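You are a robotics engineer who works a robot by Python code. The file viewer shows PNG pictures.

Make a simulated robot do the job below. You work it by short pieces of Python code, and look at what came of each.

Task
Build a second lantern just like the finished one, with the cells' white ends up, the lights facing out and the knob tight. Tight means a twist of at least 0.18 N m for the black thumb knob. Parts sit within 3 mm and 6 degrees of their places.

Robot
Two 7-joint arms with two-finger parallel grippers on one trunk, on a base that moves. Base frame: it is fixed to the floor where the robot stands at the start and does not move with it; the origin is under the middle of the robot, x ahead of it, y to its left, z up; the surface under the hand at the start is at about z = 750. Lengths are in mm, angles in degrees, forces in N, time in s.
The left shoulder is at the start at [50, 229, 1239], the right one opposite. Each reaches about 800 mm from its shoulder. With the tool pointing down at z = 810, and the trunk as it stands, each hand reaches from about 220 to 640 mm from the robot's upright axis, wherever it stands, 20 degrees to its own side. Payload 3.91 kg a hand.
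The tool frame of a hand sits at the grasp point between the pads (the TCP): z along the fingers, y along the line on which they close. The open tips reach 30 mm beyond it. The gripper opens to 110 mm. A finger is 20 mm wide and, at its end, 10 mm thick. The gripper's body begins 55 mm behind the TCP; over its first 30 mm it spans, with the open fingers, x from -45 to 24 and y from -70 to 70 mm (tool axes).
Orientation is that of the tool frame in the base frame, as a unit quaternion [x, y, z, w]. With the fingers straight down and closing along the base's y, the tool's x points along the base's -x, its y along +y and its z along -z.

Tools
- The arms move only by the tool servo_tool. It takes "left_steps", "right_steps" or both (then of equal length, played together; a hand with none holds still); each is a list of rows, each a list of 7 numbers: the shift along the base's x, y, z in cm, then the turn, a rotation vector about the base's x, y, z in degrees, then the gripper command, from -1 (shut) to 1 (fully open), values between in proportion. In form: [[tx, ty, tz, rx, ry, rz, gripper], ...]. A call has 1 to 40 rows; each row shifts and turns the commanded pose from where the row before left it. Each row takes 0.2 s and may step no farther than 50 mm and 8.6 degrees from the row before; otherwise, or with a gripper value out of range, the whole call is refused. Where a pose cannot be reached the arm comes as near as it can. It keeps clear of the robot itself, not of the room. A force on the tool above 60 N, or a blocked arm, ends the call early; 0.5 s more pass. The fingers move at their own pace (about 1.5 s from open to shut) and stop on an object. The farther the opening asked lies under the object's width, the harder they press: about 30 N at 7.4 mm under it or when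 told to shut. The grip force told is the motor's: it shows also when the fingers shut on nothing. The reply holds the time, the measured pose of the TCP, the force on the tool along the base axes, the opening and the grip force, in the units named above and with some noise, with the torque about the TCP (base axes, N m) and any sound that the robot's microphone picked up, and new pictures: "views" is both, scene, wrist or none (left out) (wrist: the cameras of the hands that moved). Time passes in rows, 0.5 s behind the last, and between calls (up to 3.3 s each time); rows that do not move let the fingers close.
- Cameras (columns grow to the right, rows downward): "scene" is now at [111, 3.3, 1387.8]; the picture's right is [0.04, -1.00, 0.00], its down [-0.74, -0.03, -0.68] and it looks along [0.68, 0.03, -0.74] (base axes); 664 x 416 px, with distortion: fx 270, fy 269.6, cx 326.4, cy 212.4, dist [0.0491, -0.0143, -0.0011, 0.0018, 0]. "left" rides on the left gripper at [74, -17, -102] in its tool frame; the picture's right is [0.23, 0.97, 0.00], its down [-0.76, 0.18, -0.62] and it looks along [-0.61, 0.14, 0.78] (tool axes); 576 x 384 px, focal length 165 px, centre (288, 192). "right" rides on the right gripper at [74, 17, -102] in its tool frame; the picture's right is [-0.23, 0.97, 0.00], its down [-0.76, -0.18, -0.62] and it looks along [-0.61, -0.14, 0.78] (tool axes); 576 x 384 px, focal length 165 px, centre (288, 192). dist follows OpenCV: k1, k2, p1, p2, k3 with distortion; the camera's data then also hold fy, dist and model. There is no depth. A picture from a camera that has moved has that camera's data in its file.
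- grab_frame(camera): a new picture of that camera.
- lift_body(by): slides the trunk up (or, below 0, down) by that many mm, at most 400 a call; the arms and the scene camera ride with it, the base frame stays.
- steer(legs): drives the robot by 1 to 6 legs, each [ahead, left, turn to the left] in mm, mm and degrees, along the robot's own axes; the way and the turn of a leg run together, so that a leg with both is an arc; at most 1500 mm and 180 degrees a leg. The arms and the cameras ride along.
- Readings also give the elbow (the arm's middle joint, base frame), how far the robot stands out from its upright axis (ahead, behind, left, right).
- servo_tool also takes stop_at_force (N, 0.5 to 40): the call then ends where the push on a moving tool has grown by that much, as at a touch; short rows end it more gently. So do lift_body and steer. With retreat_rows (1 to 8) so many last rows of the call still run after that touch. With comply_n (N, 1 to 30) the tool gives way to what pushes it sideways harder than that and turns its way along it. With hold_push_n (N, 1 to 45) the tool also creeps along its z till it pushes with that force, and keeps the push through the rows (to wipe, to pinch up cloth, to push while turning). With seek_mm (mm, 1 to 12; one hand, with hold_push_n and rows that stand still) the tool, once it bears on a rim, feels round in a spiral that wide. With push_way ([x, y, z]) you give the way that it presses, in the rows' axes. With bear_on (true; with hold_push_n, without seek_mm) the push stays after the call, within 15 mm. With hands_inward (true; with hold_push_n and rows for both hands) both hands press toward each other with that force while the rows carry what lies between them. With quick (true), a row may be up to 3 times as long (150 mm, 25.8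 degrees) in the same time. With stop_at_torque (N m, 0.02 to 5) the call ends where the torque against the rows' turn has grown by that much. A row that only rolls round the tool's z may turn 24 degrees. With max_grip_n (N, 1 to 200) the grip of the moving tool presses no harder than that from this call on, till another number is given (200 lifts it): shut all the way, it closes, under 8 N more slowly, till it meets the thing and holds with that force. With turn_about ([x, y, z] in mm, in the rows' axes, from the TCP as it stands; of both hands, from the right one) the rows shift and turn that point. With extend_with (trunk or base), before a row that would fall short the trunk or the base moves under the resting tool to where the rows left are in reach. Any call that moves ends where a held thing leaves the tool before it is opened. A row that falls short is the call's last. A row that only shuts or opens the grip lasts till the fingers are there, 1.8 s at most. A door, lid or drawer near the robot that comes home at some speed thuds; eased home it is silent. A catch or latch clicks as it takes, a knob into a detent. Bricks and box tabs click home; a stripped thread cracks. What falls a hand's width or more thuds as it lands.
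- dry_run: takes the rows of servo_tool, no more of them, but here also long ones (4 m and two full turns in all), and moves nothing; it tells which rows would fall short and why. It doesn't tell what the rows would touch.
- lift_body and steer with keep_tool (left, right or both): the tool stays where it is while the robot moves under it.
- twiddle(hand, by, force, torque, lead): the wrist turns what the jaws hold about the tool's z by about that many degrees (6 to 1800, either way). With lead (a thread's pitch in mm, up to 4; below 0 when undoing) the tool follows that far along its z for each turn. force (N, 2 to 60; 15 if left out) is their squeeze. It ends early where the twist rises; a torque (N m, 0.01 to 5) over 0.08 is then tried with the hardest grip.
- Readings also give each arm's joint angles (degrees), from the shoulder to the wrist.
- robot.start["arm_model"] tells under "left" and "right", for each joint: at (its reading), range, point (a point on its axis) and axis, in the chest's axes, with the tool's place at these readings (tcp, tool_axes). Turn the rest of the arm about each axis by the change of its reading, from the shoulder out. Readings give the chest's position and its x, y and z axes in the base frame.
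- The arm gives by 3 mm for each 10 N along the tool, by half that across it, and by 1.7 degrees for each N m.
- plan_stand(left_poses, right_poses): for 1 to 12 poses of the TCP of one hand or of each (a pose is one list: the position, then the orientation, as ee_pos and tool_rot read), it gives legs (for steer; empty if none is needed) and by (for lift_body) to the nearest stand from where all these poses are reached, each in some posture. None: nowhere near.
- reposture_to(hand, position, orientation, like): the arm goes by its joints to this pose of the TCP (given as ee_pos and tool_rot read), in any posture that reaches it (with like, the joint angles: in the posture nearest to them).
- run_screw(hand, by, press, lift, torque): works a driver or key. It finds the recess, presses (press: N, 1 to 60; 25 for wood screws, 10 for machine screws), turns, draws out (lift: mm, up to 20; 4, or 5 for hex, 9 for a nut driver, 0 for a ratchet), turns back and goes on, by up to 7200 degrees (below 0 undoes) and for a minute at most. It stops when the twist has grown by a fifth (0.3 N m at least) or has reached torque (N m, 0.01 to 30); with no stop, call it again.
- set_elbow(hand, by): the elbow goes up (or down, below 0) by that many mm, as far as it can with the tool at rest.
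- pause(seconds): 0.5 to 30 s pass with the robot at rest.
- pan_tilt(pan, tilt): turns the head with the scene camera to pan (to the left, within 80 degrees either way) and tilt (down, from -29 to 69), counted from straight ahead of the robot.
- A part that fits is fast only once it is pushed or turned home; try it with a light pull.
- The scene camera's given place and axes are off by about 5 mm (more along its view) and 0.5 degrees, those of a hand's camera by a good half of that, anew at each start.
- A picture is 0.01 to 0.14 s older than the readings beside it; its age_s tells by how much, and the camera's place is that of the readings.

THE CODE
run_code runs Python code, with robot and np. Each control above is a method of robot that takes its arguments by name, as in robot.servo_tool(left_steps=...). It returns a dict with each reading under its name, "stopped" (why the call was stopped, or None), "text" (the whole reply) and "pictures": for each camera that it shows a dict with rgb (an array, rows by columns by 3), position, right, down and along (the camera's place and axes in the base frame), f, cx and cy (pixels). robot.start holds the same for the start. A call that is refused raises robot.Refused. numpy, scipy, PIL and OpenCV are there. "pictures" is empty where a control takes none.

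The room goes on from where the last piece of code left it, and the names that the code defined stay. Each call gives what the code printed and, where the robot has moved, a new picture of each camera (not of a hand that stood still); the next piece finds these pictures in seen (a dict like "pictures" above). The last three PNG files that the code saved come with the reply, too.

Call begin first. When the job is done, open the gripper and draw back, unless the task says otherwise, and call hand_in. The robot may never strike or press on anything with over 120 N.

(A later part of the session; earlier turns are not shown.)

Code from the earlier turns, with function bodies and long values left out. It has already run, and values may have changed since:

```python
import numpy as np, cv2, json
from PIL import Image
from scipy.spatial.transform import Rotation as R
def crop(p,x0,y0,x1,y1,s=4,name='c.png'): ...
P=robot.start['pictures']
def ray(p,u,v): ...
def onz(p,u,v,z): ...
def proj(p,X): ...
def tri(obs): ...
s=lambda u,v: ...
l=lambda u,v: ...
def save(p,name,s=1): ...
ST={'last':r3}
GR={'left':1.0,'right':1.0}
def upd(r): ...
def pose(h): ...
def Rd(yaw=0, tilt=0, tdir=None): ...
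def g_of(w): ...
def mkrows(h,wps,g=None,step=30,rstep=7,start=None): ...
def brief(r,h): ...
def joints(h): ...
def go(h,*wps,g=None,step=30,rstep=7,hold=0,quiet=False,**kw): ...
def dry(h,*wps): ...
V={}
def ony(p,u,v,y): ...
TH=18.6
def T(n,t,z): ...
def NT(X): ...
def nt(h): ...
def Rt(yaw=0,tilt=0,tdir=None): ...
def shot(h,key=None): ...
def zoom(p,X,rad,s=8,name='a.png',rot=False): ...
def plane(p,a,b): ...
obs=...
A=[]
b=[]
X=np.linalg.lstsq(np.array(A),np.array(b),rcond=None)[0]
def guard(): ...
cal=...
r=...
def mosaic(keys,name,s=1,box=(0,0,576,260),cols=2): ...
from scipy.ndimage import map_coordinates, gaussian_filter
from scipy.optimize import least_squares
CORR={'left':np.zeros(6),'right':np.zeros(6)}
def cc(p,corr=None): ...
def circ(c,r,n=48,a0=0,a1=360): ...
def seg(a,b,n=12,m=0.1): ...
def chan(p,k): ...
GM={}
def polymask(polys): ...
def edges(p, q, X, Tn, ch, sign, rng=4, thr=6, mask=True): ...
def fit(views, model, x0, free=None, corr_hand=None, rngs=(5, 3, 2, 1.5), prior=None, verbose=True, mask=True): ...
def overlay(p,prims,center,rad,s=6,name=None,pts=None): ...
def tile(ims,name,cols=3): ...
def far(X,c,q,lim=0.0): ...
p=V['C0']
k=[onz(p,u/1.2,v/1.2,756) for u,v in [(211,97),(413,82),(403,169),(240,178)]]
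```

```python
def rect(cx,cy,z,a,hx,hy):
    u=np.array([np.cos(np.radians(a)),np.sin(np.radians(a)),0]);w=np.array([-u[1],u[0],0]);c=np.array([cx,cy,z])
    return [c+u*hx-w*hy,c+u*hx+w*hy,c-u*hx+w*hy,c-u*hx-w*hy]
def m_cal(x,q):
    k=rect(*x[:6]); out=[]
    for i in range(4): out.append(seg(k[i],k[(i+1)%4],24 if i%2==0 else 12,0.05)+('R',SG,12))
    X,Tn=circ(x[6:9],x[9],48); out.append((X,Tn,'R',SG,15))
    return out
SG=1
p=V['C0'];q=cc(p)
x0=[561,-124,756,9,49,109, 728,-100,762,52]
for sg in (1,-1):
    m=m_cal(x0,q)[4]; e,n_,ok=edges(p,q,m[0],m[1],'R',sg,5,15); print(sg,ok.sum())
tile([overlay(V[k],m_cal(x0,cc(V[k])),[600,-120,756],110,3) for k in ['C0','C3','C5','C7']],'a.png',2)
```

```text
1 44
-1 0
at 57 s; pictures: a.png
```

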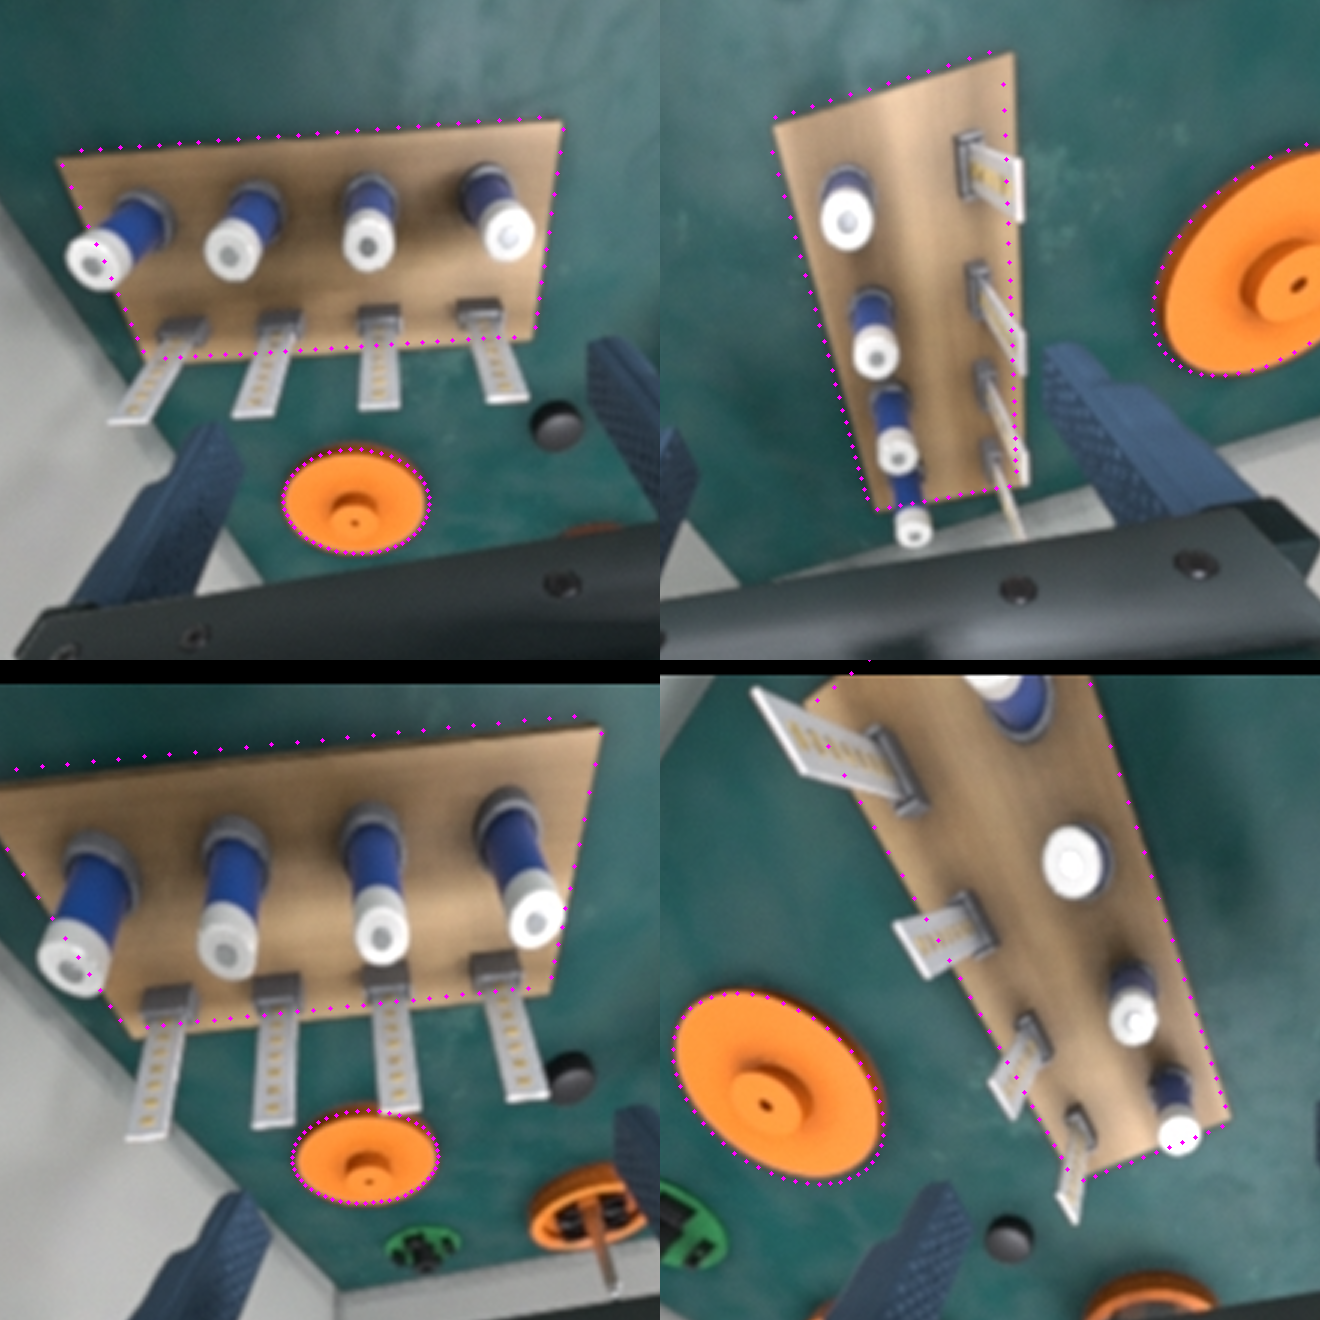

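```python
def m_cal(x,q):
    k=rect(*x[:6]); out=[]
    for i in range(4): out.append(seg(k[i],k[(i+1)%4],24 if i%2==0 else 12,0.05)+('R',1,12))
    X,Tn=circ(x[6:9],x[9],48); f=far(X,x[6:9],q,0.0)
    out.append((X,Tn,'R',1,15,f)); out.append((X,Tn,'G',1,10,far(X,x[6:9],q,-0.4)==False))
    return out
keys=['C%d'%i for i in range(8)]+['R3','R4','R5','R6','R7']
x1=fit([V[k] for k in keys],m_cal,[563,-124,756,9,49,109, 728,-100,762,52],rngs=(6,4,3))
print(x1)
x2,c=fit([V[k] for k in keys],m_cal,x1,corr_hand='right',rngs=(4,3,2,1.5))
print(x2,c)
```

```text
n/med: [(96, 0.49), (84, 0.45), (79, 0.58), (110, 0.66), (95, 0.66), (102, 0.38), (82, 1.42), (91, 2.29), (42, 0.49), (32, 0.87), (26, 1.22), (41, 0.2), (79, 0.38)]
[ 564.46 -125.28  756.98    9.17   50.34  108.52  733.65 -100.48  760.45   50.5 ]
n/med: [(99, 0.21), (84, 0.3), (80, 0.13), (108, 0.15), (94, 0.16), (97, 0.26), (81, 0.24), (89, 0.23), (42, 0.09), (32, 0.29), (27, 0.22), (42, 0.14), (79, 0.46)]
[ 563.75 -126.95  761.66    9.05   50.27  110.23  732.88 -103.19  766.57   50.81] [ 0.24  5.27 -6.32  0.02 -0.41 -0.08]
at 57 s; pictures: none, as the robot has not moved
```

```python
r=go('right',(T(450,-230,930),Rt(20,0))); nt('right'); guard()
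r=go('right',(T(420,-120,900),Rt(0,0)),g=-1); nt('right')
r=go('right',(T(420,-100,800),Rt(0,0)),hold=3); nt('right')
shot('right','Rshut')
r=go('right',(T(420,-100,770),None),step=2,stop_at_force=3); nt('right')
r=upd(robot.pause(seconds=0.5)); brief(r,'right')
r=go('right',(T(420,-100,860),Rt(0,0)),g=1)
crop(V['Rshut'],200,110,400,240,6,'a.png')
crop(V['C0'],170,110,430,240,5,'b.png')
```

```text
right t 59.2 pos [497.8, -74.6, 931.1] z [0.002, 0.001, -1.0] yaw 38.3 F [-0.3, 0.2, 0.2] M [-0.02, 0.0, 0.01] w 110.0 gf 0.0 stop None
    ["right joints allow a turn about the tool's z of: [180.0, -180.0]", 'stops so far: 1']
right NT tcp [ 448.  -229.5  931.1] elbow [ 170.1 -338.9 1083. ] J [-4.1, 58.7, -1.2, 118.3, 59.5, -99.5, 4.9]
right t 60.7 pos [438.8, 17.7, 899.3] z [0.003, 0.007, -1.0] yaw 18.9 F [0.0, 0.1, 0.3] M [0.0, 0.03, 0.01] w 3.4 gf 0.0 stop None
    ["right joints allow a turn about the tool's z of: [140.0, -230.0]", 'stops so far: 1']
right NT tcp [ 421.5 -123.2  899.3] elbow [ 186.9 -306.7 1037.7] J [1.6, 49.7, -19.8, 127.9, 48.1, -102.1, 40.6]
right t 62.2 pos [429.1, 40.1, 800.3] z [-0.006, 0.001, -1.0] yaw 18.9 F [0.8, -0.7, -0.3] M [-0.02, -0.02, 0.02] w 0.0 gf 23.2 stop None
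    ["right joints allow a turn about the tool's z of: [160.0, -230.0]", 'stops so far: 1']
right NT tcp [419.5 -98.9 800.3] elbow [ 178.2 -274.  1004.7] J [-0.6, 42.1, -30.0, 115.0, 35.4, -90.3, 37.9]
right t 65.3 pos [430.4, 40.0, 781.2] z [-0.006, 0.001, -1.0] yaw 18.9 F [-0.4, 0.9, 0.5] M [0.01, 0.02, 0.01] w 0.0 gf 23.5 stop stopped in row 13 (right hand): the force on the tool changed by as much as was asked; the commanded pose now lies on the row's line, as far along as the tool got
    ["right joints allow a turn about the tool's z of: [160.0, -230.0]", 'stops so far: 1', "stopped in row 13 (right hand): the force on the tool changed by as much as was asked; the commanded pose now lies on the row's line, as far along as the tool got"]
right NT tcp [420.7 -99.4 781.2] elbow [ 175.6 -271.8 1002.3] J [-0.9, 41.0, -31.0, 111.4, 34.0, -87.3, 36.7]
right t 65.8 pos [430.6, 39.9, 781.2] z [-0.006, 0.001, -1.0] yaw 18.9 F [-0.6, -0.2, -0.2] M [-0.01, 0.0, 0.01] w 0.0 gf 23.0 stop None
    ['stops so far: 1']
right t 66.8 pos [431.1, 38.5, 859.6] z [0.003, -0.004, -1.0] yaw 18.4 F [-0.3, -0.5, 0.0] M [0.02, -0.01, 0.02] w 68.7 gf 1.6 stop None
    ["right joints allow a turn about the tool's z of: [160.0, -230.0]", 'stops so far: 1']
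at 67 s; pictures: scene, right, a.png, b.png
```

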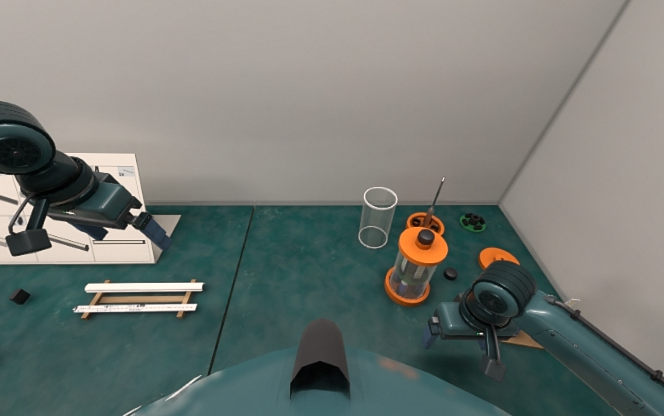

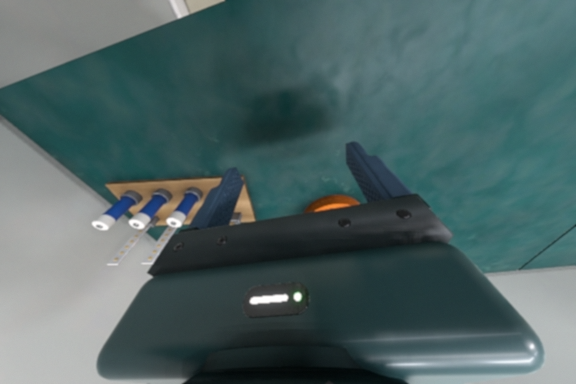

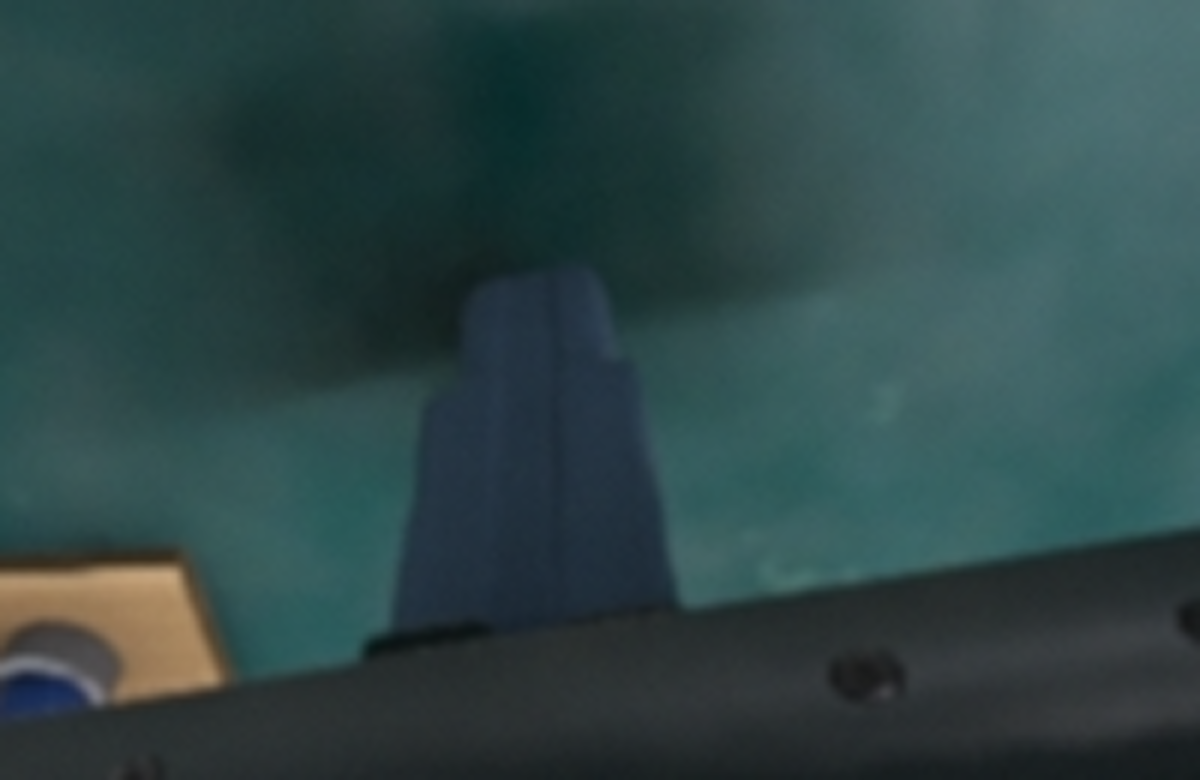

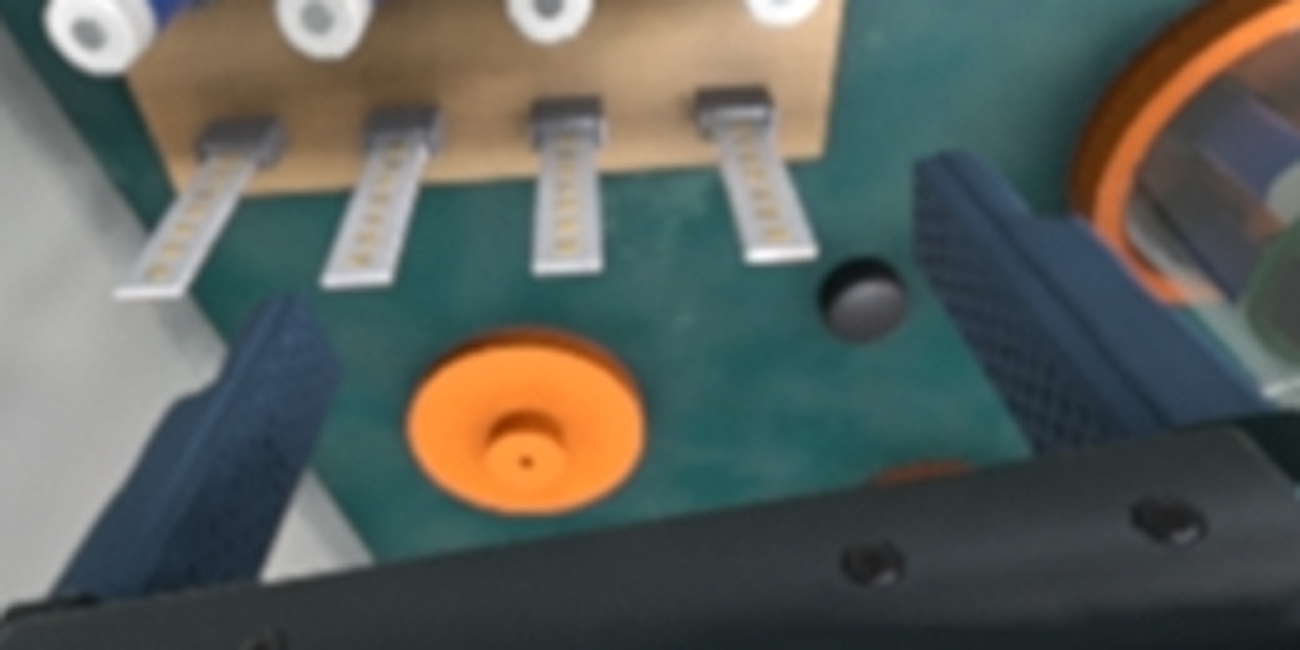

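```python
p=V['C0']
def tool2w(p,X): return p['tp']+p['tq'].apply(np.array(X,float))
tips=[[10,55,30],[-10,55,30],[10,-55,30],[-10,-55,30],[10,0,30]]
print(proj(p,tool2w(p,tips))); print(proj(cc(p,c),tool2w(p,tips)))
print(p['tq'].inv().apply(p['position']-p['tp']))
# per-view pose residuals
CORR['right']=np.zeros(6)
def pr(xx): return np.array([(xx[2]-756)*30])
x3,c3=fit([V[k] for k in keys],m_cal,x2-[0,0,5.6,0,0,0,0,0,5.6,0],corr_hand='right',rngs=(5,3,2,1.5),prior=pr)
print(x3,c3); print(proj(cc(p,c3),tool2w(p,tips)))
```

```text
[[349.27 142.15]
 [349.36 163.11]
 [227.01 168.44]
 [236.06 185.48]
 [284.83 156.  ]]
[[347.68 138.27]
 [347.98 158.73]
 [230.56 163.94]
 [239.06 180.64]
 [285.94 151.8 ]]
[  72.96   17.79 -103.14]
n/med: [(98, 0.28), (84, 0.29), (81, 0.16), (110, 0.33), (94, 0.21), (91, 0.38), (80, 0.24), (89, 0.2), (42, 0.08), (32, 0.21), (27, 0.38), (42, 0.26), (79, 0.43)]
[ 564.19 -127.78  756.      8.99   50.87  111.22  733.2  -103.34  763.09   51.04] [-0.05  3.49 -4.27  0.15 -0.4  -0.09]
[[348.8  140.  ]
 [349.01 160.61]
 [230.08 165.82]
 [238.7  182.61]
 [286.18 153.62]]
at 67 s; pictures: none, as the robot has not moved
```

```python
r=go('right',(T(420,-140,900),Rt(-20,10)))
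for i in range(4):
    pp=robot.grab_frame(camera='right')['pictures']['right']; print(pp['position'],pp['age_s'],pp['along'])
for i in range(3):
    r=upd(robot.pause(seconds=0.5)); print(r['time_s'],r['right_ee_pos'],r['right_tool_rot'],r['right_grip_width'])
    pp=robot.grab_frame(camera='right')['pictures']['right']; print('   ',pp['position'],pose('right')[1].inv().apply(pp['position']-pose('right')[0]))
ims=[V[k]['rgb'].astype(float) for k in keys]
med=np.median(ims,0).astype(np.uint8)
def gridcrop(im,x0,y0,x1,y1,s,name=None,gam=1.0,step=5):
    M=np.array([[s,0,-s*x0],[0,s,-s*y0]],float)
    o=cv2.warpAffine(im,M,((x1-x0)*s,(y1-y0)*s),flags=cv2.INTER_CUBIC)
    o=(255*(o/255.)**gam).astype(np.uint8)
    for x in range(-(-x0//step)*step,x1,step):
        for y in range(-(-y0//step)*step,y1,step): cv2.circle(o,((x-x0)*s,(y-y0)*s),1,(255,255,0),-1)
        if x%(2*step)==0: cv2.putText(o,str(x),((x-x0)*s-12,12),0,0.4,(255,255,0),1)
    for y in range(-(-y0//step)*step,y1,step):
        if y%(2*step)==0: cv2.putText(o,str(y),(0,(y-y0)*s+4),0,0.4,(255,255,0),1)
    if name: Image.fromarray(o).save(name)
    return o
tile([gridcrop(V['R1']['rgb'],205,155,255,205,12,gam=0.6),gridcrop(V['R2']['rgb'],335,130,385,180,12,gam=0.6),gridcrop(V['C4']['rgb'],205,155,255,205,12,gam=0.6),gridcrop(V['C6']['rgb'],335,130,385,180,12,gam=0.6)],'a.png',2)
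```

```text
right t 68.5 pos [442.0, 2.9, 900.6] z [0.171, -0.008, -0.985] yaw -1.5 F [1.0, -0.3, -0.5] M [0.01, 0.0, 0.02] w 110.0 gf 0.0 stop None
    ["right joints allow a turn about the tool's z of: [150.0, -250.0]", 'stops so far: 1']
[352.1  23.5 988.2] 0.033 [ 0.73 -0.16 -0.67]
[352.1  23.5 988.2] 0.033 [ 0.73 -0.16 -0.67]
[352.1  23.5 988.2] 0.033 [ 0.73 -0.16 -0.67]
[352.1  23.5 988.2] 0.033 [ 0.73 -0.16 -0.67]
69.0 [442.4, 3.0, 900.5] [0.013, 0.996, -0.003, 0.086] 110.0
    [351.9  24.1 987.8] [  74.7    18.37 -101.68]
69.5 [442.4, 3.1, 900.5] [0.013, 0.996, -0.003, 0.086] 110.0
    [351.9  24.2 987.9] [  74.68   18.37 -101.78]
70.0 [442.4, 3.1, 900.5] [0.013, 0.996, -0.003, 0.086] 110.0
    [351.9  24.2 987.9] [  74.68   18.37 -101.78]
at 70 s; pictures: scene, right, a.png
```

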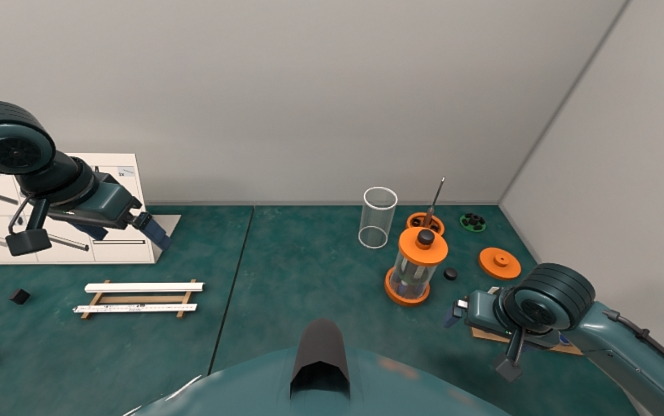

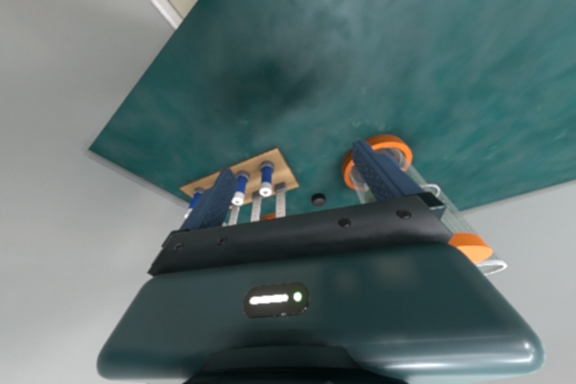

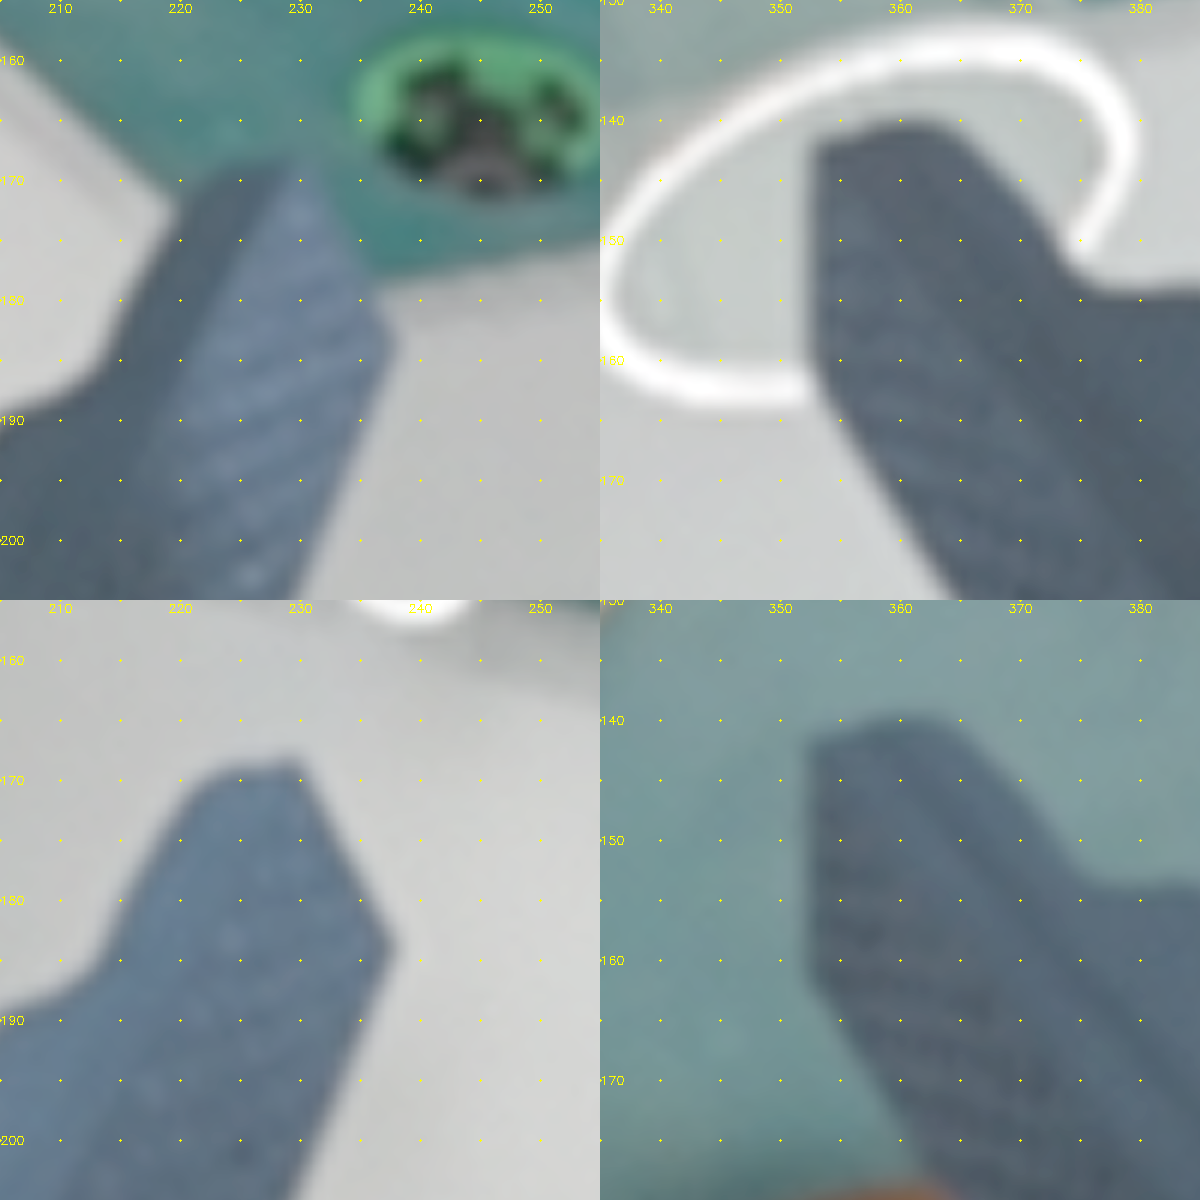

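```python
def shot(h,key=None,wait=True):
    if wait: upd(robot.pause(seconds=0.5))
    p=robot.grab_frame(camera=h)['pictures'][h]
    if h!='scene':
        pp,q=pose(h); p['tp']=pp; p['tq']=q; p['hand']=h; p['w']=ST['last'][h+'_grip_width']
    if key: V[key]=p
    return p
def rel(p):
    M=np.stack([p['right'],p['down'],p['along']],1)
    return p['tq'].inv().apply(p['position']-p['tp']), p['tq'].inv()*R.from_matrix(M)
rl=[rel(V[k]) for k in keys]
print(np.array([a for a,b in rl]).T)
MP={'right':np.mean([a for a,b in rl],0)}; MR={'right':R.concatenate([b for a,b in rl]).mean()}
print(MP,MR['right'].as_matrix().T.round(4)); print(np.degrees(np.array([(MR['right'].inv()*b).as_rotvec() for a,b in rl])).T)
def toolcam(h,corr=None):
    M=MR[h].as_matrix()
    return cc(dict(position=MP[h],right=M[:,0],down=M[:,1],along=M[:,2],f=165.4,cx=288.,cy=192.,hand=h),corr)
TIP={'right':np.array([[352.2,141.7],[352.2,161.2],[230.0,167.8],[238.1,184.0]])}
print(proj(toolcam('right'),tips[:4]))
s_=least_squares(lambda c:np.r_[(proj(toolcam('right',c),tips[:4])-TIP['right']).ravel()/0.5,c/[3,3,3,.3,.3,.3]],np.zeros(6)); print(s_.x,s_.fun)
```

```text
[[  72.96   73.24   73.91   74.86   75.04   71.79   72.8    72.61   73.46   73.1    73.36   73.08   74.11]
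 [  17.79   18.6    16.75   15.8    17.6    17.58   17.77   17.99   19.18   18.13   18.12   18.88   19.72]
 [-103.14 -102.77 -100.98 -102.2  -101.57 -101.67 -101.26 -102.5  -102.34 -102.3  -101.29 -101.3  -102.73]]
{'right': array([  73.41,   17.99, -102.  ])} [[-0.23  0.97  0.  ]
 [-0.76 -0.18 -0.62]
 [-0.61 -0.14  0.78]]
[[ 0.12  0.08  0.02 -0.02 -0.14  0.08  0.08  0.09 -0.07 -0.13 -0.   -0.03 -0.07]
 [-0.04 -0.13  0.01  0.04 -0.04  0.2  -0.03  0.08 -0.06  0.06 -0.1  -0.11  0.14]
 [-0.02 -0.   -0.15 -0.01 -0.03  0.12 -0.02  0.12 -0.05  0.02  0.03  0.07 -0.07]]
[[349.29 142.88]
 [349.36 163.85]
 [226.51 169.21]
 [235.64 186.23]]
[-2.55  1.54 -0.8  -0.1  -0.04 -0.  ] [-0.04 -1.4  -0.38  1.62 -0.58 -0.84  0.95  0.88 -0.85  0.51 -0.27 -0.32 -0.13 -0.01]
at 70 s; pictures: none, as the robot has not moved
```

```python
def fromtcp(p):
    q=dict(p);h=p['hand'];M=(p['tq']*MR[h]).as_matrix()
    q['position']=p['tp']+p['tq'].apply(MP[h]);q['right'],q['down'],q['along']=M.T;return q
CORR['right']=np.zeros(6)
x4,c4=fit([fromtcp(V[k]) for k in keys],m_cal,x2,corr_hand='right',rngs=(5,3,2,1.5)); print(x4,c4)
# per-view translation needed, with camera data
CORR['right']=c
for k in keys[:8]:
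    out=[]
    def mm(x,q): return [ (m[0]-x[:3],)+m[1:] for m in m_cal(x2,q)]
    d=fit([V[k]],mm,[0,0,0],rngs=(2,1.5),verbose=False)
    p=V[k]; print(k,d,fromtcp(p)['position']-p['position'])
CORR['right']=np.zeros(6)
```

```text
n/med: [(97, 0.21), (84, 0.78), (78, 0.19), (110, 0.12), (94, 0.33), (102, 0.25), (80, 0.12), (88, 0.26), (42, 0.11), (32, 0.27), (27, 0.49), (42, 0.34), (79, 0.41)]
[ 565.07 -128.07  756.89    9.04   50.55  110.51  733.99 -104.19  763.17   50.76] [-1.2   2.94 -3.38 -0.01 -0.34 -0.06]
C0 [-0.14  0.36 -0.69] [-0.4   0.08 -1.17]
C1 [ 0.59  0.52 -0.29] [-0.27 -0.56 -0.78]
C2 [-0.23  0.06  0.55] [1.16 0.52 1.1 ]
C3 [-0.15 -0.14  0.08] [ 2.39 -1.09 -0.2 ]
C4 [ 0.42  0.07 -0.33] [ 1.39 -0.39  0.95]
C5 [-0.04 -0.86  0.48] [-1.65 -0.12 -0.39]
C6 [-0.39  0.41  0.46] [-0.53 -0.36  0.75]
C7 [ 0.52 -0.31 -0.26] [-0.02 -0.8  -0.49]
at 70 s; pictures: none, as the robot has not moved
```

```python
def avgp(p):
    if p.get('avg') or 'tp' not in p: return p
    q=fromtcp(p); p['raw']={k:p[k] for k in ('position','right','down','along')}
    for k in ('position','right','down','along'): p[k]=(q[k]+p[k])/2
    p['avg']=True; return p
for k in keys: avgp(V[k])
def calib(h,views,model,x0,rngs=(4,2.5,1.5),wt=2.0,prior=None,sig=0.5):
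    # per-view position offsets with prior, fingertip corners as extra constraints
    x=np.array(x0,float);c=CORR[h].copy();D=np.zeros((len(views),3));nx=len(x)
    def cam(p,c,d): q=cc(p,c); q['position']=q['position']+d; return q
    for rng in rngs:
        E=[]
        for p,d in zip(views,D):
            q=cam(p,c,d);L_=[]
            for m in model(x,q):
                e,n_,ok=edges(p,q,m[0],m[1],m[2],m[3],rng,m[4]); L_.append((e,n_,ok&m[5] if len(m)>5 else ok))
            E.append(L_)
        def res(y,per=False):
            xx=y[:nx];c2=y[nx:nx+6];D2=y[nx+6:].reshape(-1,3);out=[]
            for p,L_,d in zip(views,E,D2):
                q=cam(p,c2,d); e_=np.concatenate([(((proj(q,m[0])-e)*n_).sum(1))[ok] for m,(e,n_,ok) in zip(model(xx,q),L_)])
                out.append(e_ if per else np.sign(e_)*np.sqrt(np.log1p((e_/0.4)**2))*0.4/0.5)
            if per: return out
            out+=[D2.ravel()/sig,c2/[4,4,4,.5,.5,.5],(proj(toolcam(h,c2),tips[:4])-TIP[h]).ravel()*wt]
            if prior is not None: out.append(prior(xx))
            return np.concatenate(out)
        s=least_squares(res,np.r_[x,c,D.ravel()],max_nfev=15); x=s.x[:nx];c=s.x[nx:nx+6];D=s.x[nx+6:].reshape(-1,3)
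    print([(len(o),round(float(np.median(abs(o))),2)) if len(o) else 0 for o in res(s.x,True)]); print('D',D.T,'tips',(proj(toolcam(h,c),tips[:4])-TIP[h]).ravel())
    return x,c
CORR['right']=np.array([-1.5,2.5,-2.5,0,-0.3,0])
x5,c5=calib('right',[V[k] for k in keys],m_cal,x3); print(x5,c5)
CORR['right']=c5
A=[cc(V[k]) for k in ['R3','R5','C4','C1']]
print('rod top',tri([(A[0],209+934/8-.44,57+960/8-.44),(A[2],672/1.2,(861-624)/1.2)]))
tile([gridcrop(V['R5']['rgb'],315,58,420,163,6),gridcrop(V['C4']['rgb'],410,55,515,160,6),gridcrop(V['R3']['rgb'],270,80,375,185,6),gridcrop(V['C2']['rgb'],471,0,576,105,6)],'a.png',2)
```

```text
[(98, 0.12), (83, 0.12), (79, 0.12), (110, 0.12), (94, 0.14), (96, 0.11), (79, 0.1), (87, 0.08), (42, 0.07), (32, 0.05), (27, 0.11), (42, 0.09), (80, 0.1)]
D [[ 0.13  1.16  0.13  0.31 -0.3  -0.55  0.03 -0.04 -0.06 -0.29 -0.79  0.58 -0.29]
 [ 0.23  0.73 -0.   -0.59  0.56 -0.56  0.49 -0.64 -0.29 -0.55  0.33  0.42 -0.14]
 [ 0.04  0.23 -0.16 -0.12 -0.42  0.16  0.13  0.52  0.27  0.14 -0.24  0.19 -0.75]] tips [-1.12 -0.5  -1.12  0.81  0.1  -0.35  0.77  0.35]
[ 564.32 -127.46  757.12    9.03   50.21  109.95  734.37 -104.    760.9    50.88] [-1.8   2.19 -2.36  0.06 -0.22  0.02]
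rod top (array([797.51,  99.79, 960.7 ]), [0.3, 0.3])
at 70 s; pictures: a.png
```

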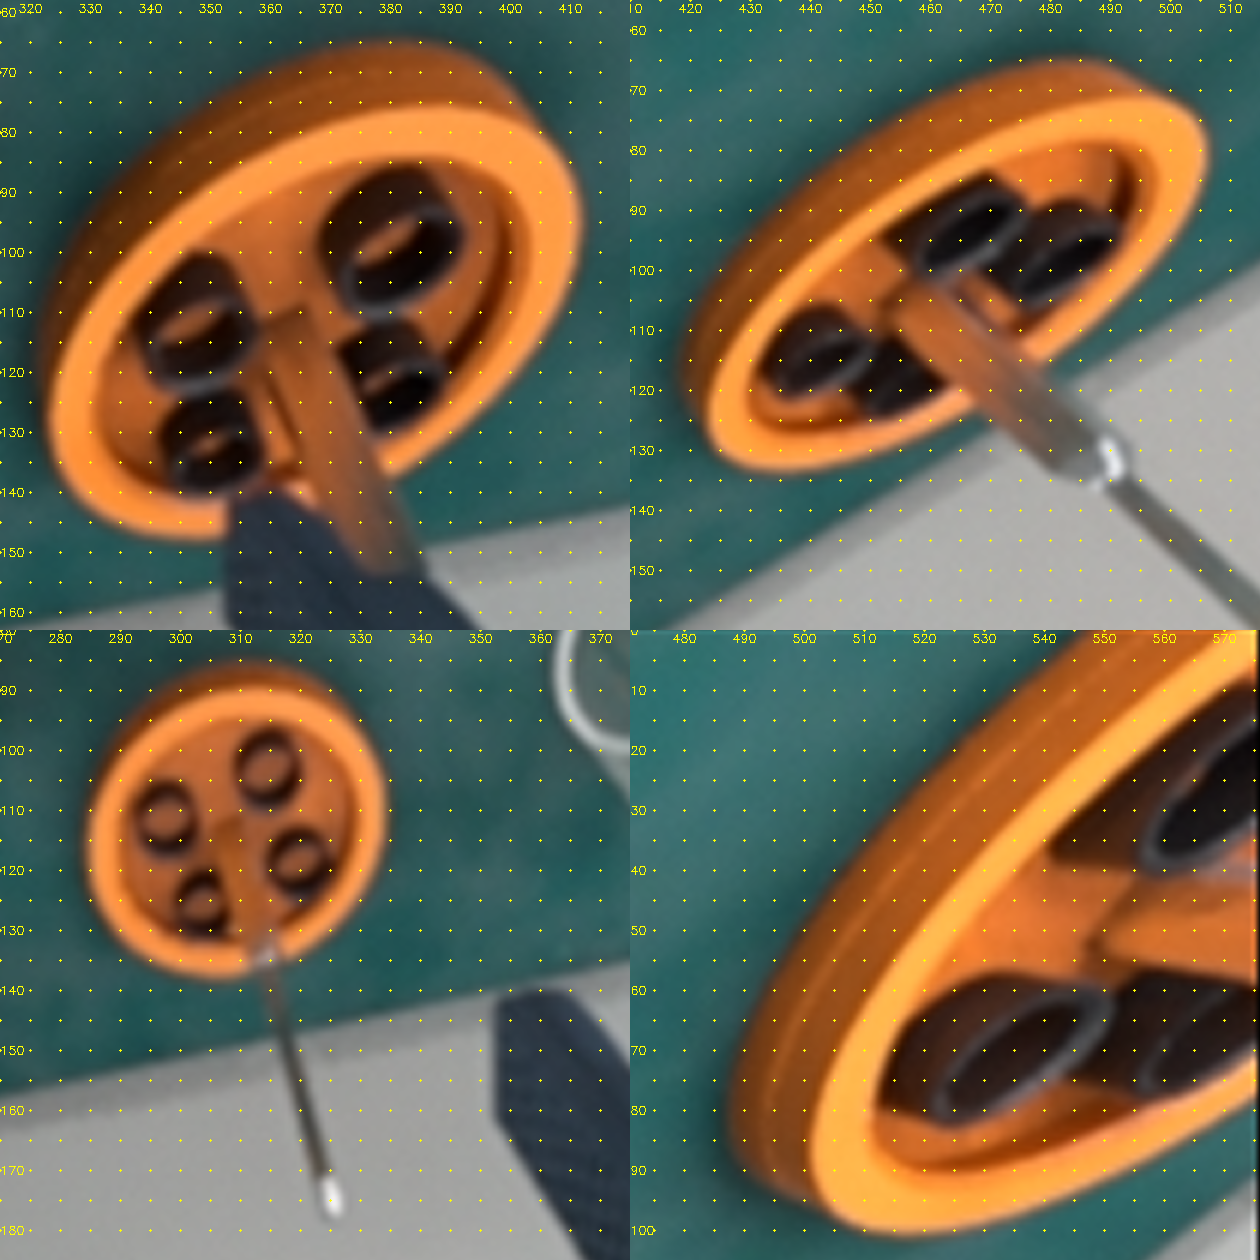

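```python
def m_rim(x,q):
    c=[x[0],x[1],x[2]]
    X,Tn=circ(c,x[3],60); out=[(X,Tn,'R',1,15,far(X,c,q,0.0)),(X,Tn,'G',1,10,~far(X,c,q,-0.4))]
    X,Tn=circ(c,x[4],60); out.append((X,Tn,'G',-1,8))
    cb=[x[0],x[1],x[5]]; X,Tn=circ(cb,x[6],60); out.append((X,Tn,'RG',1,10,~far(X,cb,q,-0.4)))
    return out
bk=['R3','R4','R5','R6','C4','C1','C2']
xb=fit([V[k] for k in bk],m_rim,[800,100,770,53,43,750,53],rngs=(5,3,2,1.5)); print(xb,NT([xb[0],xb[1],0]))
so=[[(382,102),(463.5,94),(315,104)],[(349,115.5),(442,115),(298,112.5)],[(355.5,135),None,(304.5,126.5)],[(380.5,123),(481.5,98.5),(320,119.7)]]
SO=[]
for s3 in so:
    X,e=tri([(cc(V[k]),)+uv for k,uv in zip(['R5','C4','R3'],s3) if uv]); d=X-[xb[0],xb[1],0]; print(X,e,np.hypot(*d[:2]),np.degrees(np.arctan2(d[1],d[0])))
print('post top',tri([(cc(V['C4']),490,132),(cc(V['R3']),314,134)]))
tile([overlay(V[k],m_rim(xb,cc(V[k])),[800,100,770],55,5) for k in ['R3','R5','C4','R6']],'a.png',2)
```

```text
n/med: [(131, 0.22), (128, 0.43), (111, 0.4), (101, 0.38), (126, 0.33), (70, 0.87), (65, 0.27)]
[800.73 101.09 773.41  55.6   45.7  751.19  54.89] [ 791.1 -159.6    0. ]
[772.45 106.2  776.08] [2.2, 2.2, 1.5] 28.735048356503604 169.75750948200115
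[793.2   73.76 776.27] [1.6, 0.7, 1.0] 28.34940498171159 -105.39714216687643
[817.86  91.83 786.96] [0.1, 0.1] 19.48037299433969 -28.39533766833941
[805.68 127.13 775.3 ] [0.1, 0.2, 0.3] 26.505333976786382 79.24002104577866
post top (array([798.65, 100.9 , 844.43]), [0.4, 0.4])
at 70 s; pictures: a.png
```

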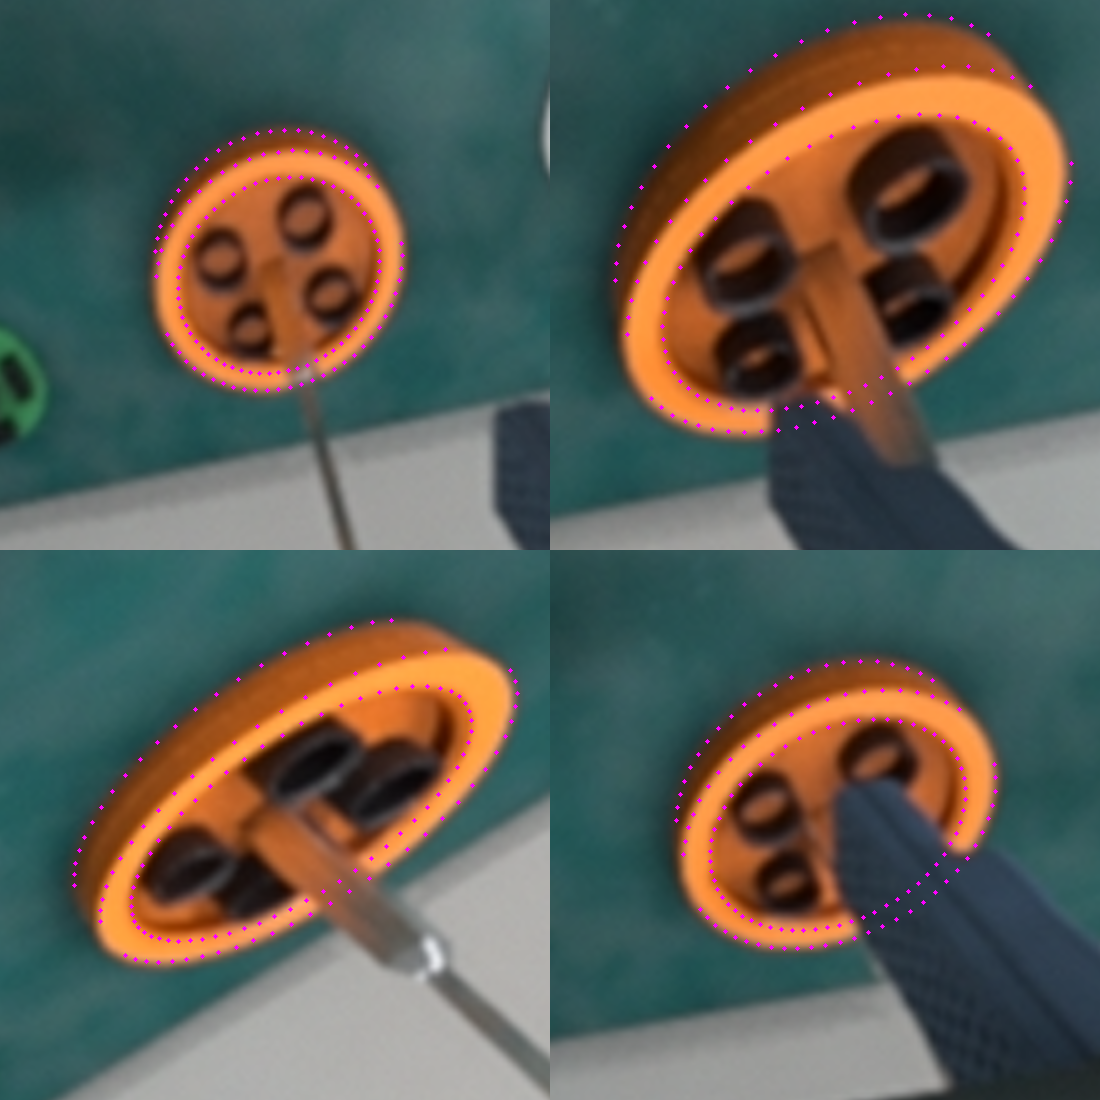

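```python
_shot0=shot
def shot(h,key=None,wait=True):
    p=_shot0(h,key,wait); return avgp(p)
def tcp_for(G,q,d=18,dx=0): return np.array(G,float)-q.apply([dx,0,d])
B0=np.array([799.5,100.7,750.])
q=Rt(15,30); G=B0+[0,0,185]
pre=tcp_for(G,q,18)-q.apply([0,0,60])
print(NT(pre))
dry('right',(T(500,-190,1050),Rt(0,20)),(T(680,-185,1050),q),(pre,q),(tcp_for(G,q),q),(tcp_for(G,q)+[0,0,250],q),(T(540,190,1200),Rt(-9,30)),(T(530,190,950),Rt(-9,30)))
r=go('right',(T(450,-160,1000),Rt(0,20)),g=g_of(44)); nt('right'); guard()
r=go('right',(T(540,-185,1050),Rt(0,25))); nt('right'); guard()
r=go('right',(T(680,-185,1050),q)); nt('right'); guard()
r=go('right',(pre,q)); nt('right')
p=shot('right','P1')
overlay(p,[seg(B0+[0,0,95],B0+[0,0,211],12,0),tool2w(p,[[0,0,18]])]+m_rim(xb,cc(p)),G-[0,0,50],90,6,'a.png');
```

```text
[ 752.2 -169.7 1002.5]
every row is in reach
right t 71.1 pos [475.9, -7.7, 999.4] z [0.322, 0.115, -0.94] yaw 18.6 F [-0.4, 0.3, -0.4] M [-0.02, 0.0, 0.01] w 44.6 gf 0.0 stop None
    ["right joints allow a turn about the tool's z of: [150.0, -220.0]", 'stops so far: 1']
right NT tcp [ 448.6 -159.1  999.4] elbow [ 164.8 -342.9 1094.4] J [-7.6, 60.6, 2.9, 140.2, 53.1, -93.5, 40.9]
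right t 72.3 pos [572.6, -4.1, 1049.3] z [0.398, 0.13, -0.908] yaw 18.5 F [0.1, 0.2, -0.3] M [-0.02, -0.02, -0.03] w 44.6 gf 0.1 stop None
    ["right joints allow a turn about the tool's z of: [150.0, -210.0]", 'stops so far: 1']
right NT tcp [ 541.4 -186.5 1049.3] elbow [ 232.4 -338.7 1093.7] J [19.0, 58.5, -8.6, 124.6, 55.9, -96.2, 33.4]
right t 73.8 pos [702.0, 40.8, 1050.2] z [0.421, 0.278, -0.864] yaw 33.5 F [-0.2, 0.3, 0.3] M [-0.02, -0.01, 0.01] w 44.6 gf 0.1 stop None
    ["right joints allow a turn about the tool's z of: [240.0, -180.0]", 'stops so far: 1']
right NT tcp [ 678.3 -185.2 1050.2] elbow [ 326.3 -291.7 1085.9] J [41.7, 45.3, -22.2, 94.2, 53.5, -86.7, 5.1]
right t 74.9 pos [765.8, 78.0, 1001.6] z [0.417, 0.282, -0.864] yaw 33.8 F [-0.4, -0.5, -0.2] M [-0.01, -0.01, 0.01] w 44.6 gf 0.1 stop None
    ["right joints allow a turn about the tool's z of: [240.0, -180.0]", 'stops so far: 1']
right NT tcp [ 750.7 -170.3 1001.6] elbow [ 375.3 -240.1 1087.1] J [49.7, 34.3, -28.5, 72.1, 47.6, -77.9, -2.8]
at 75 s; pictures: scene, right, a.png
```

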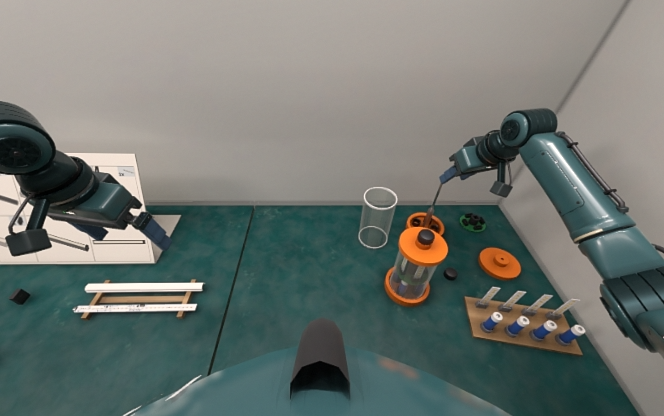

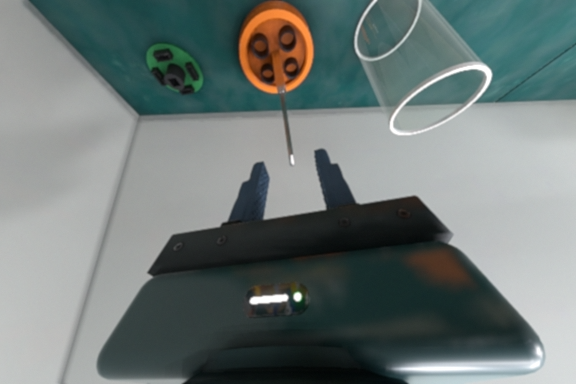

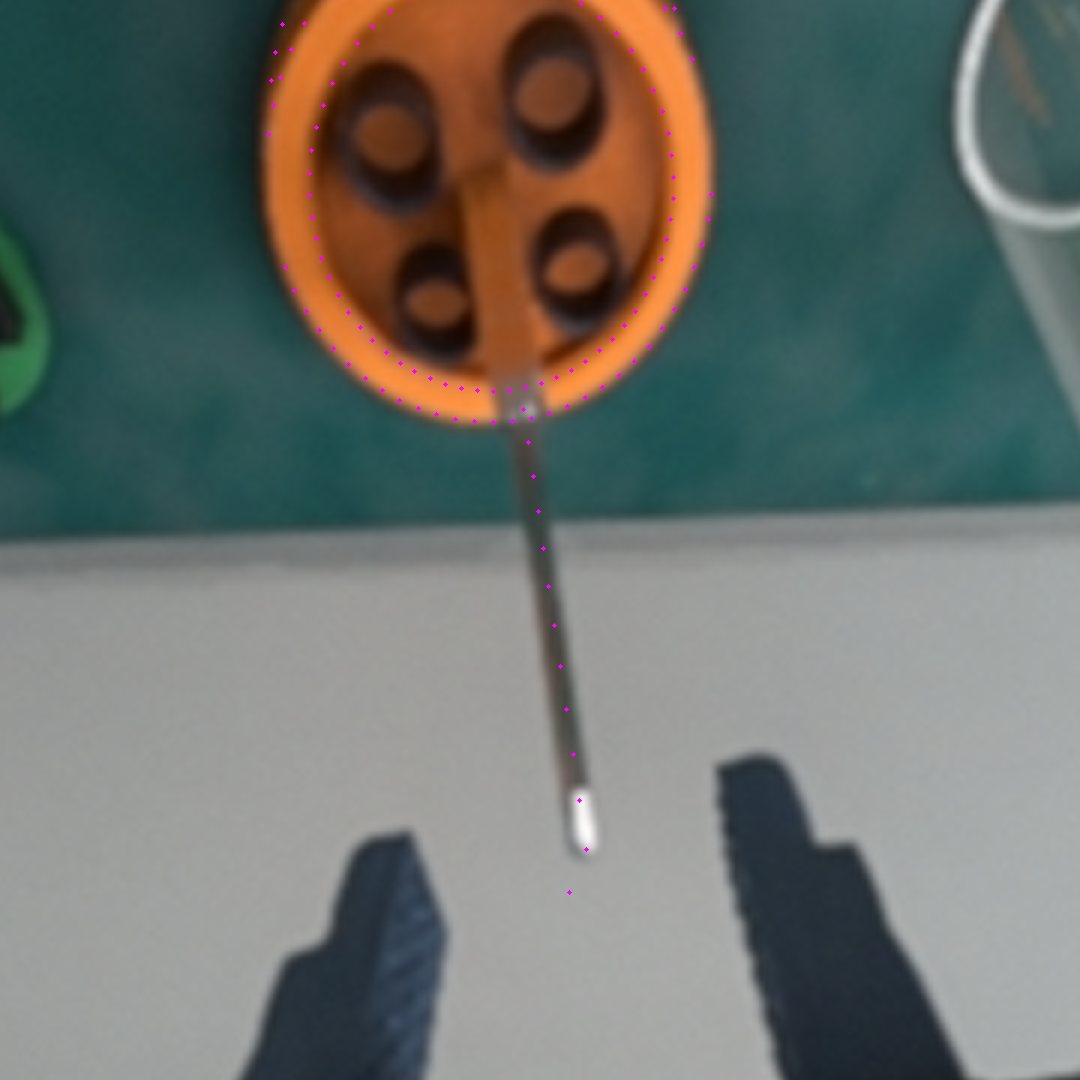

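```python
def rel_move(h,d=(0,0,0),rv=(0,0,0),n=1,g=None,hold=0,quiet=False,**kw):
    if g is not None: GR[h]=g
    rows=[[float(x) for x in list(np.array(d,float)/10/n)+list(np.array(rv,float)/n)+[GR[h]]]]*n+[[0,0,0,0,0,0,GR[h]]]*hold
    r=upd(robot.servo_tool(**{h+'_steps':rows},**kw))
    if not quiet: brief(r,h)
    return r
def grip(h,w,force=None,hold=2,quiet=False,**kw):
    if force is not None: kw['max_grip_n']=force
    return rel_move(h,g=g_of(w),hold=hold,quiet=quiet,**kw)
_b0=brief
def brief(r,h):
    q=R.from_quat(r[h+'_tool_rot']).as_matrix()
    print(h,'t',r['time_s'],'NT',NT(r[h+'_ee_pos']),'z',np.round(q[:,2],3).tolist(),'yawT %.1f'%(np.degrees(np.arctan2(-q[0,1],q[1,1]))-TH),'F',r[h+'_ft_force'],'M',r[h+'_moment'],'w',r[h+'_grip_width'],'gf',r[h+'_grasp_force'],'elb',NT(r[h+'_elbow']),('STOP '+r['stopped']) if r['stopped'] else '')
    ex=[l for l in r['text'].split('\n') if not any(l.startswith(k) for k in ['time_s','left_','right_','trunk travel','robot x','stands out','chest ','head pan','stops so far','stopped in']) and 'joints allow' not in l]
    if ex: print('   ',ex)
r=go('right',(tcp_for(G,q,16),q),step=12,hold=1)
p=shot('right','P2'); overlay(p,[seg(B0+[0,0,95],B0+[0,0,211],12,0),tool2w(p,[[0,0,16]])],G-[0,0,20],60,8,'a.png')
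r=grip('right',0)
r=rel_move('right',(0,0,12),n=6,stop_at_force=10,hold=3)
```

```text
right t 77.0 NT [ 784.3 -160.4  949.6] z [0.414, 0.275, -0.868] yawT 15.1 F [-0.3, -0.4, -0.7] M [0.0, 0.0, 0.0] w 44.6 gf 0.0 elb [ 397.6 -207.1 1084.8] 
right t 78.8 NT [ 783.7 -162.6  950.1] z [0.414, 0.275, -0.868] yawT 15.1 F [1.1, -0.7, 0.6] M [0.0, 0.02, 0.0] w 5.4 gf 29.9 elb [ 393.5 -209.6 1084.5] 
right t 81.6 NT [ 784.1 -160.8  961.3] z [0.412, 0.274, -0.869] yawT 15.1 F [1.0, -0.3, -9.0] M [-0.06, 0.07, 0.0] w 5.4 gf 30.0 elb [ 394.1 -209.8 1092.1]
at 82 s; pictures: scene, right, a.png
```

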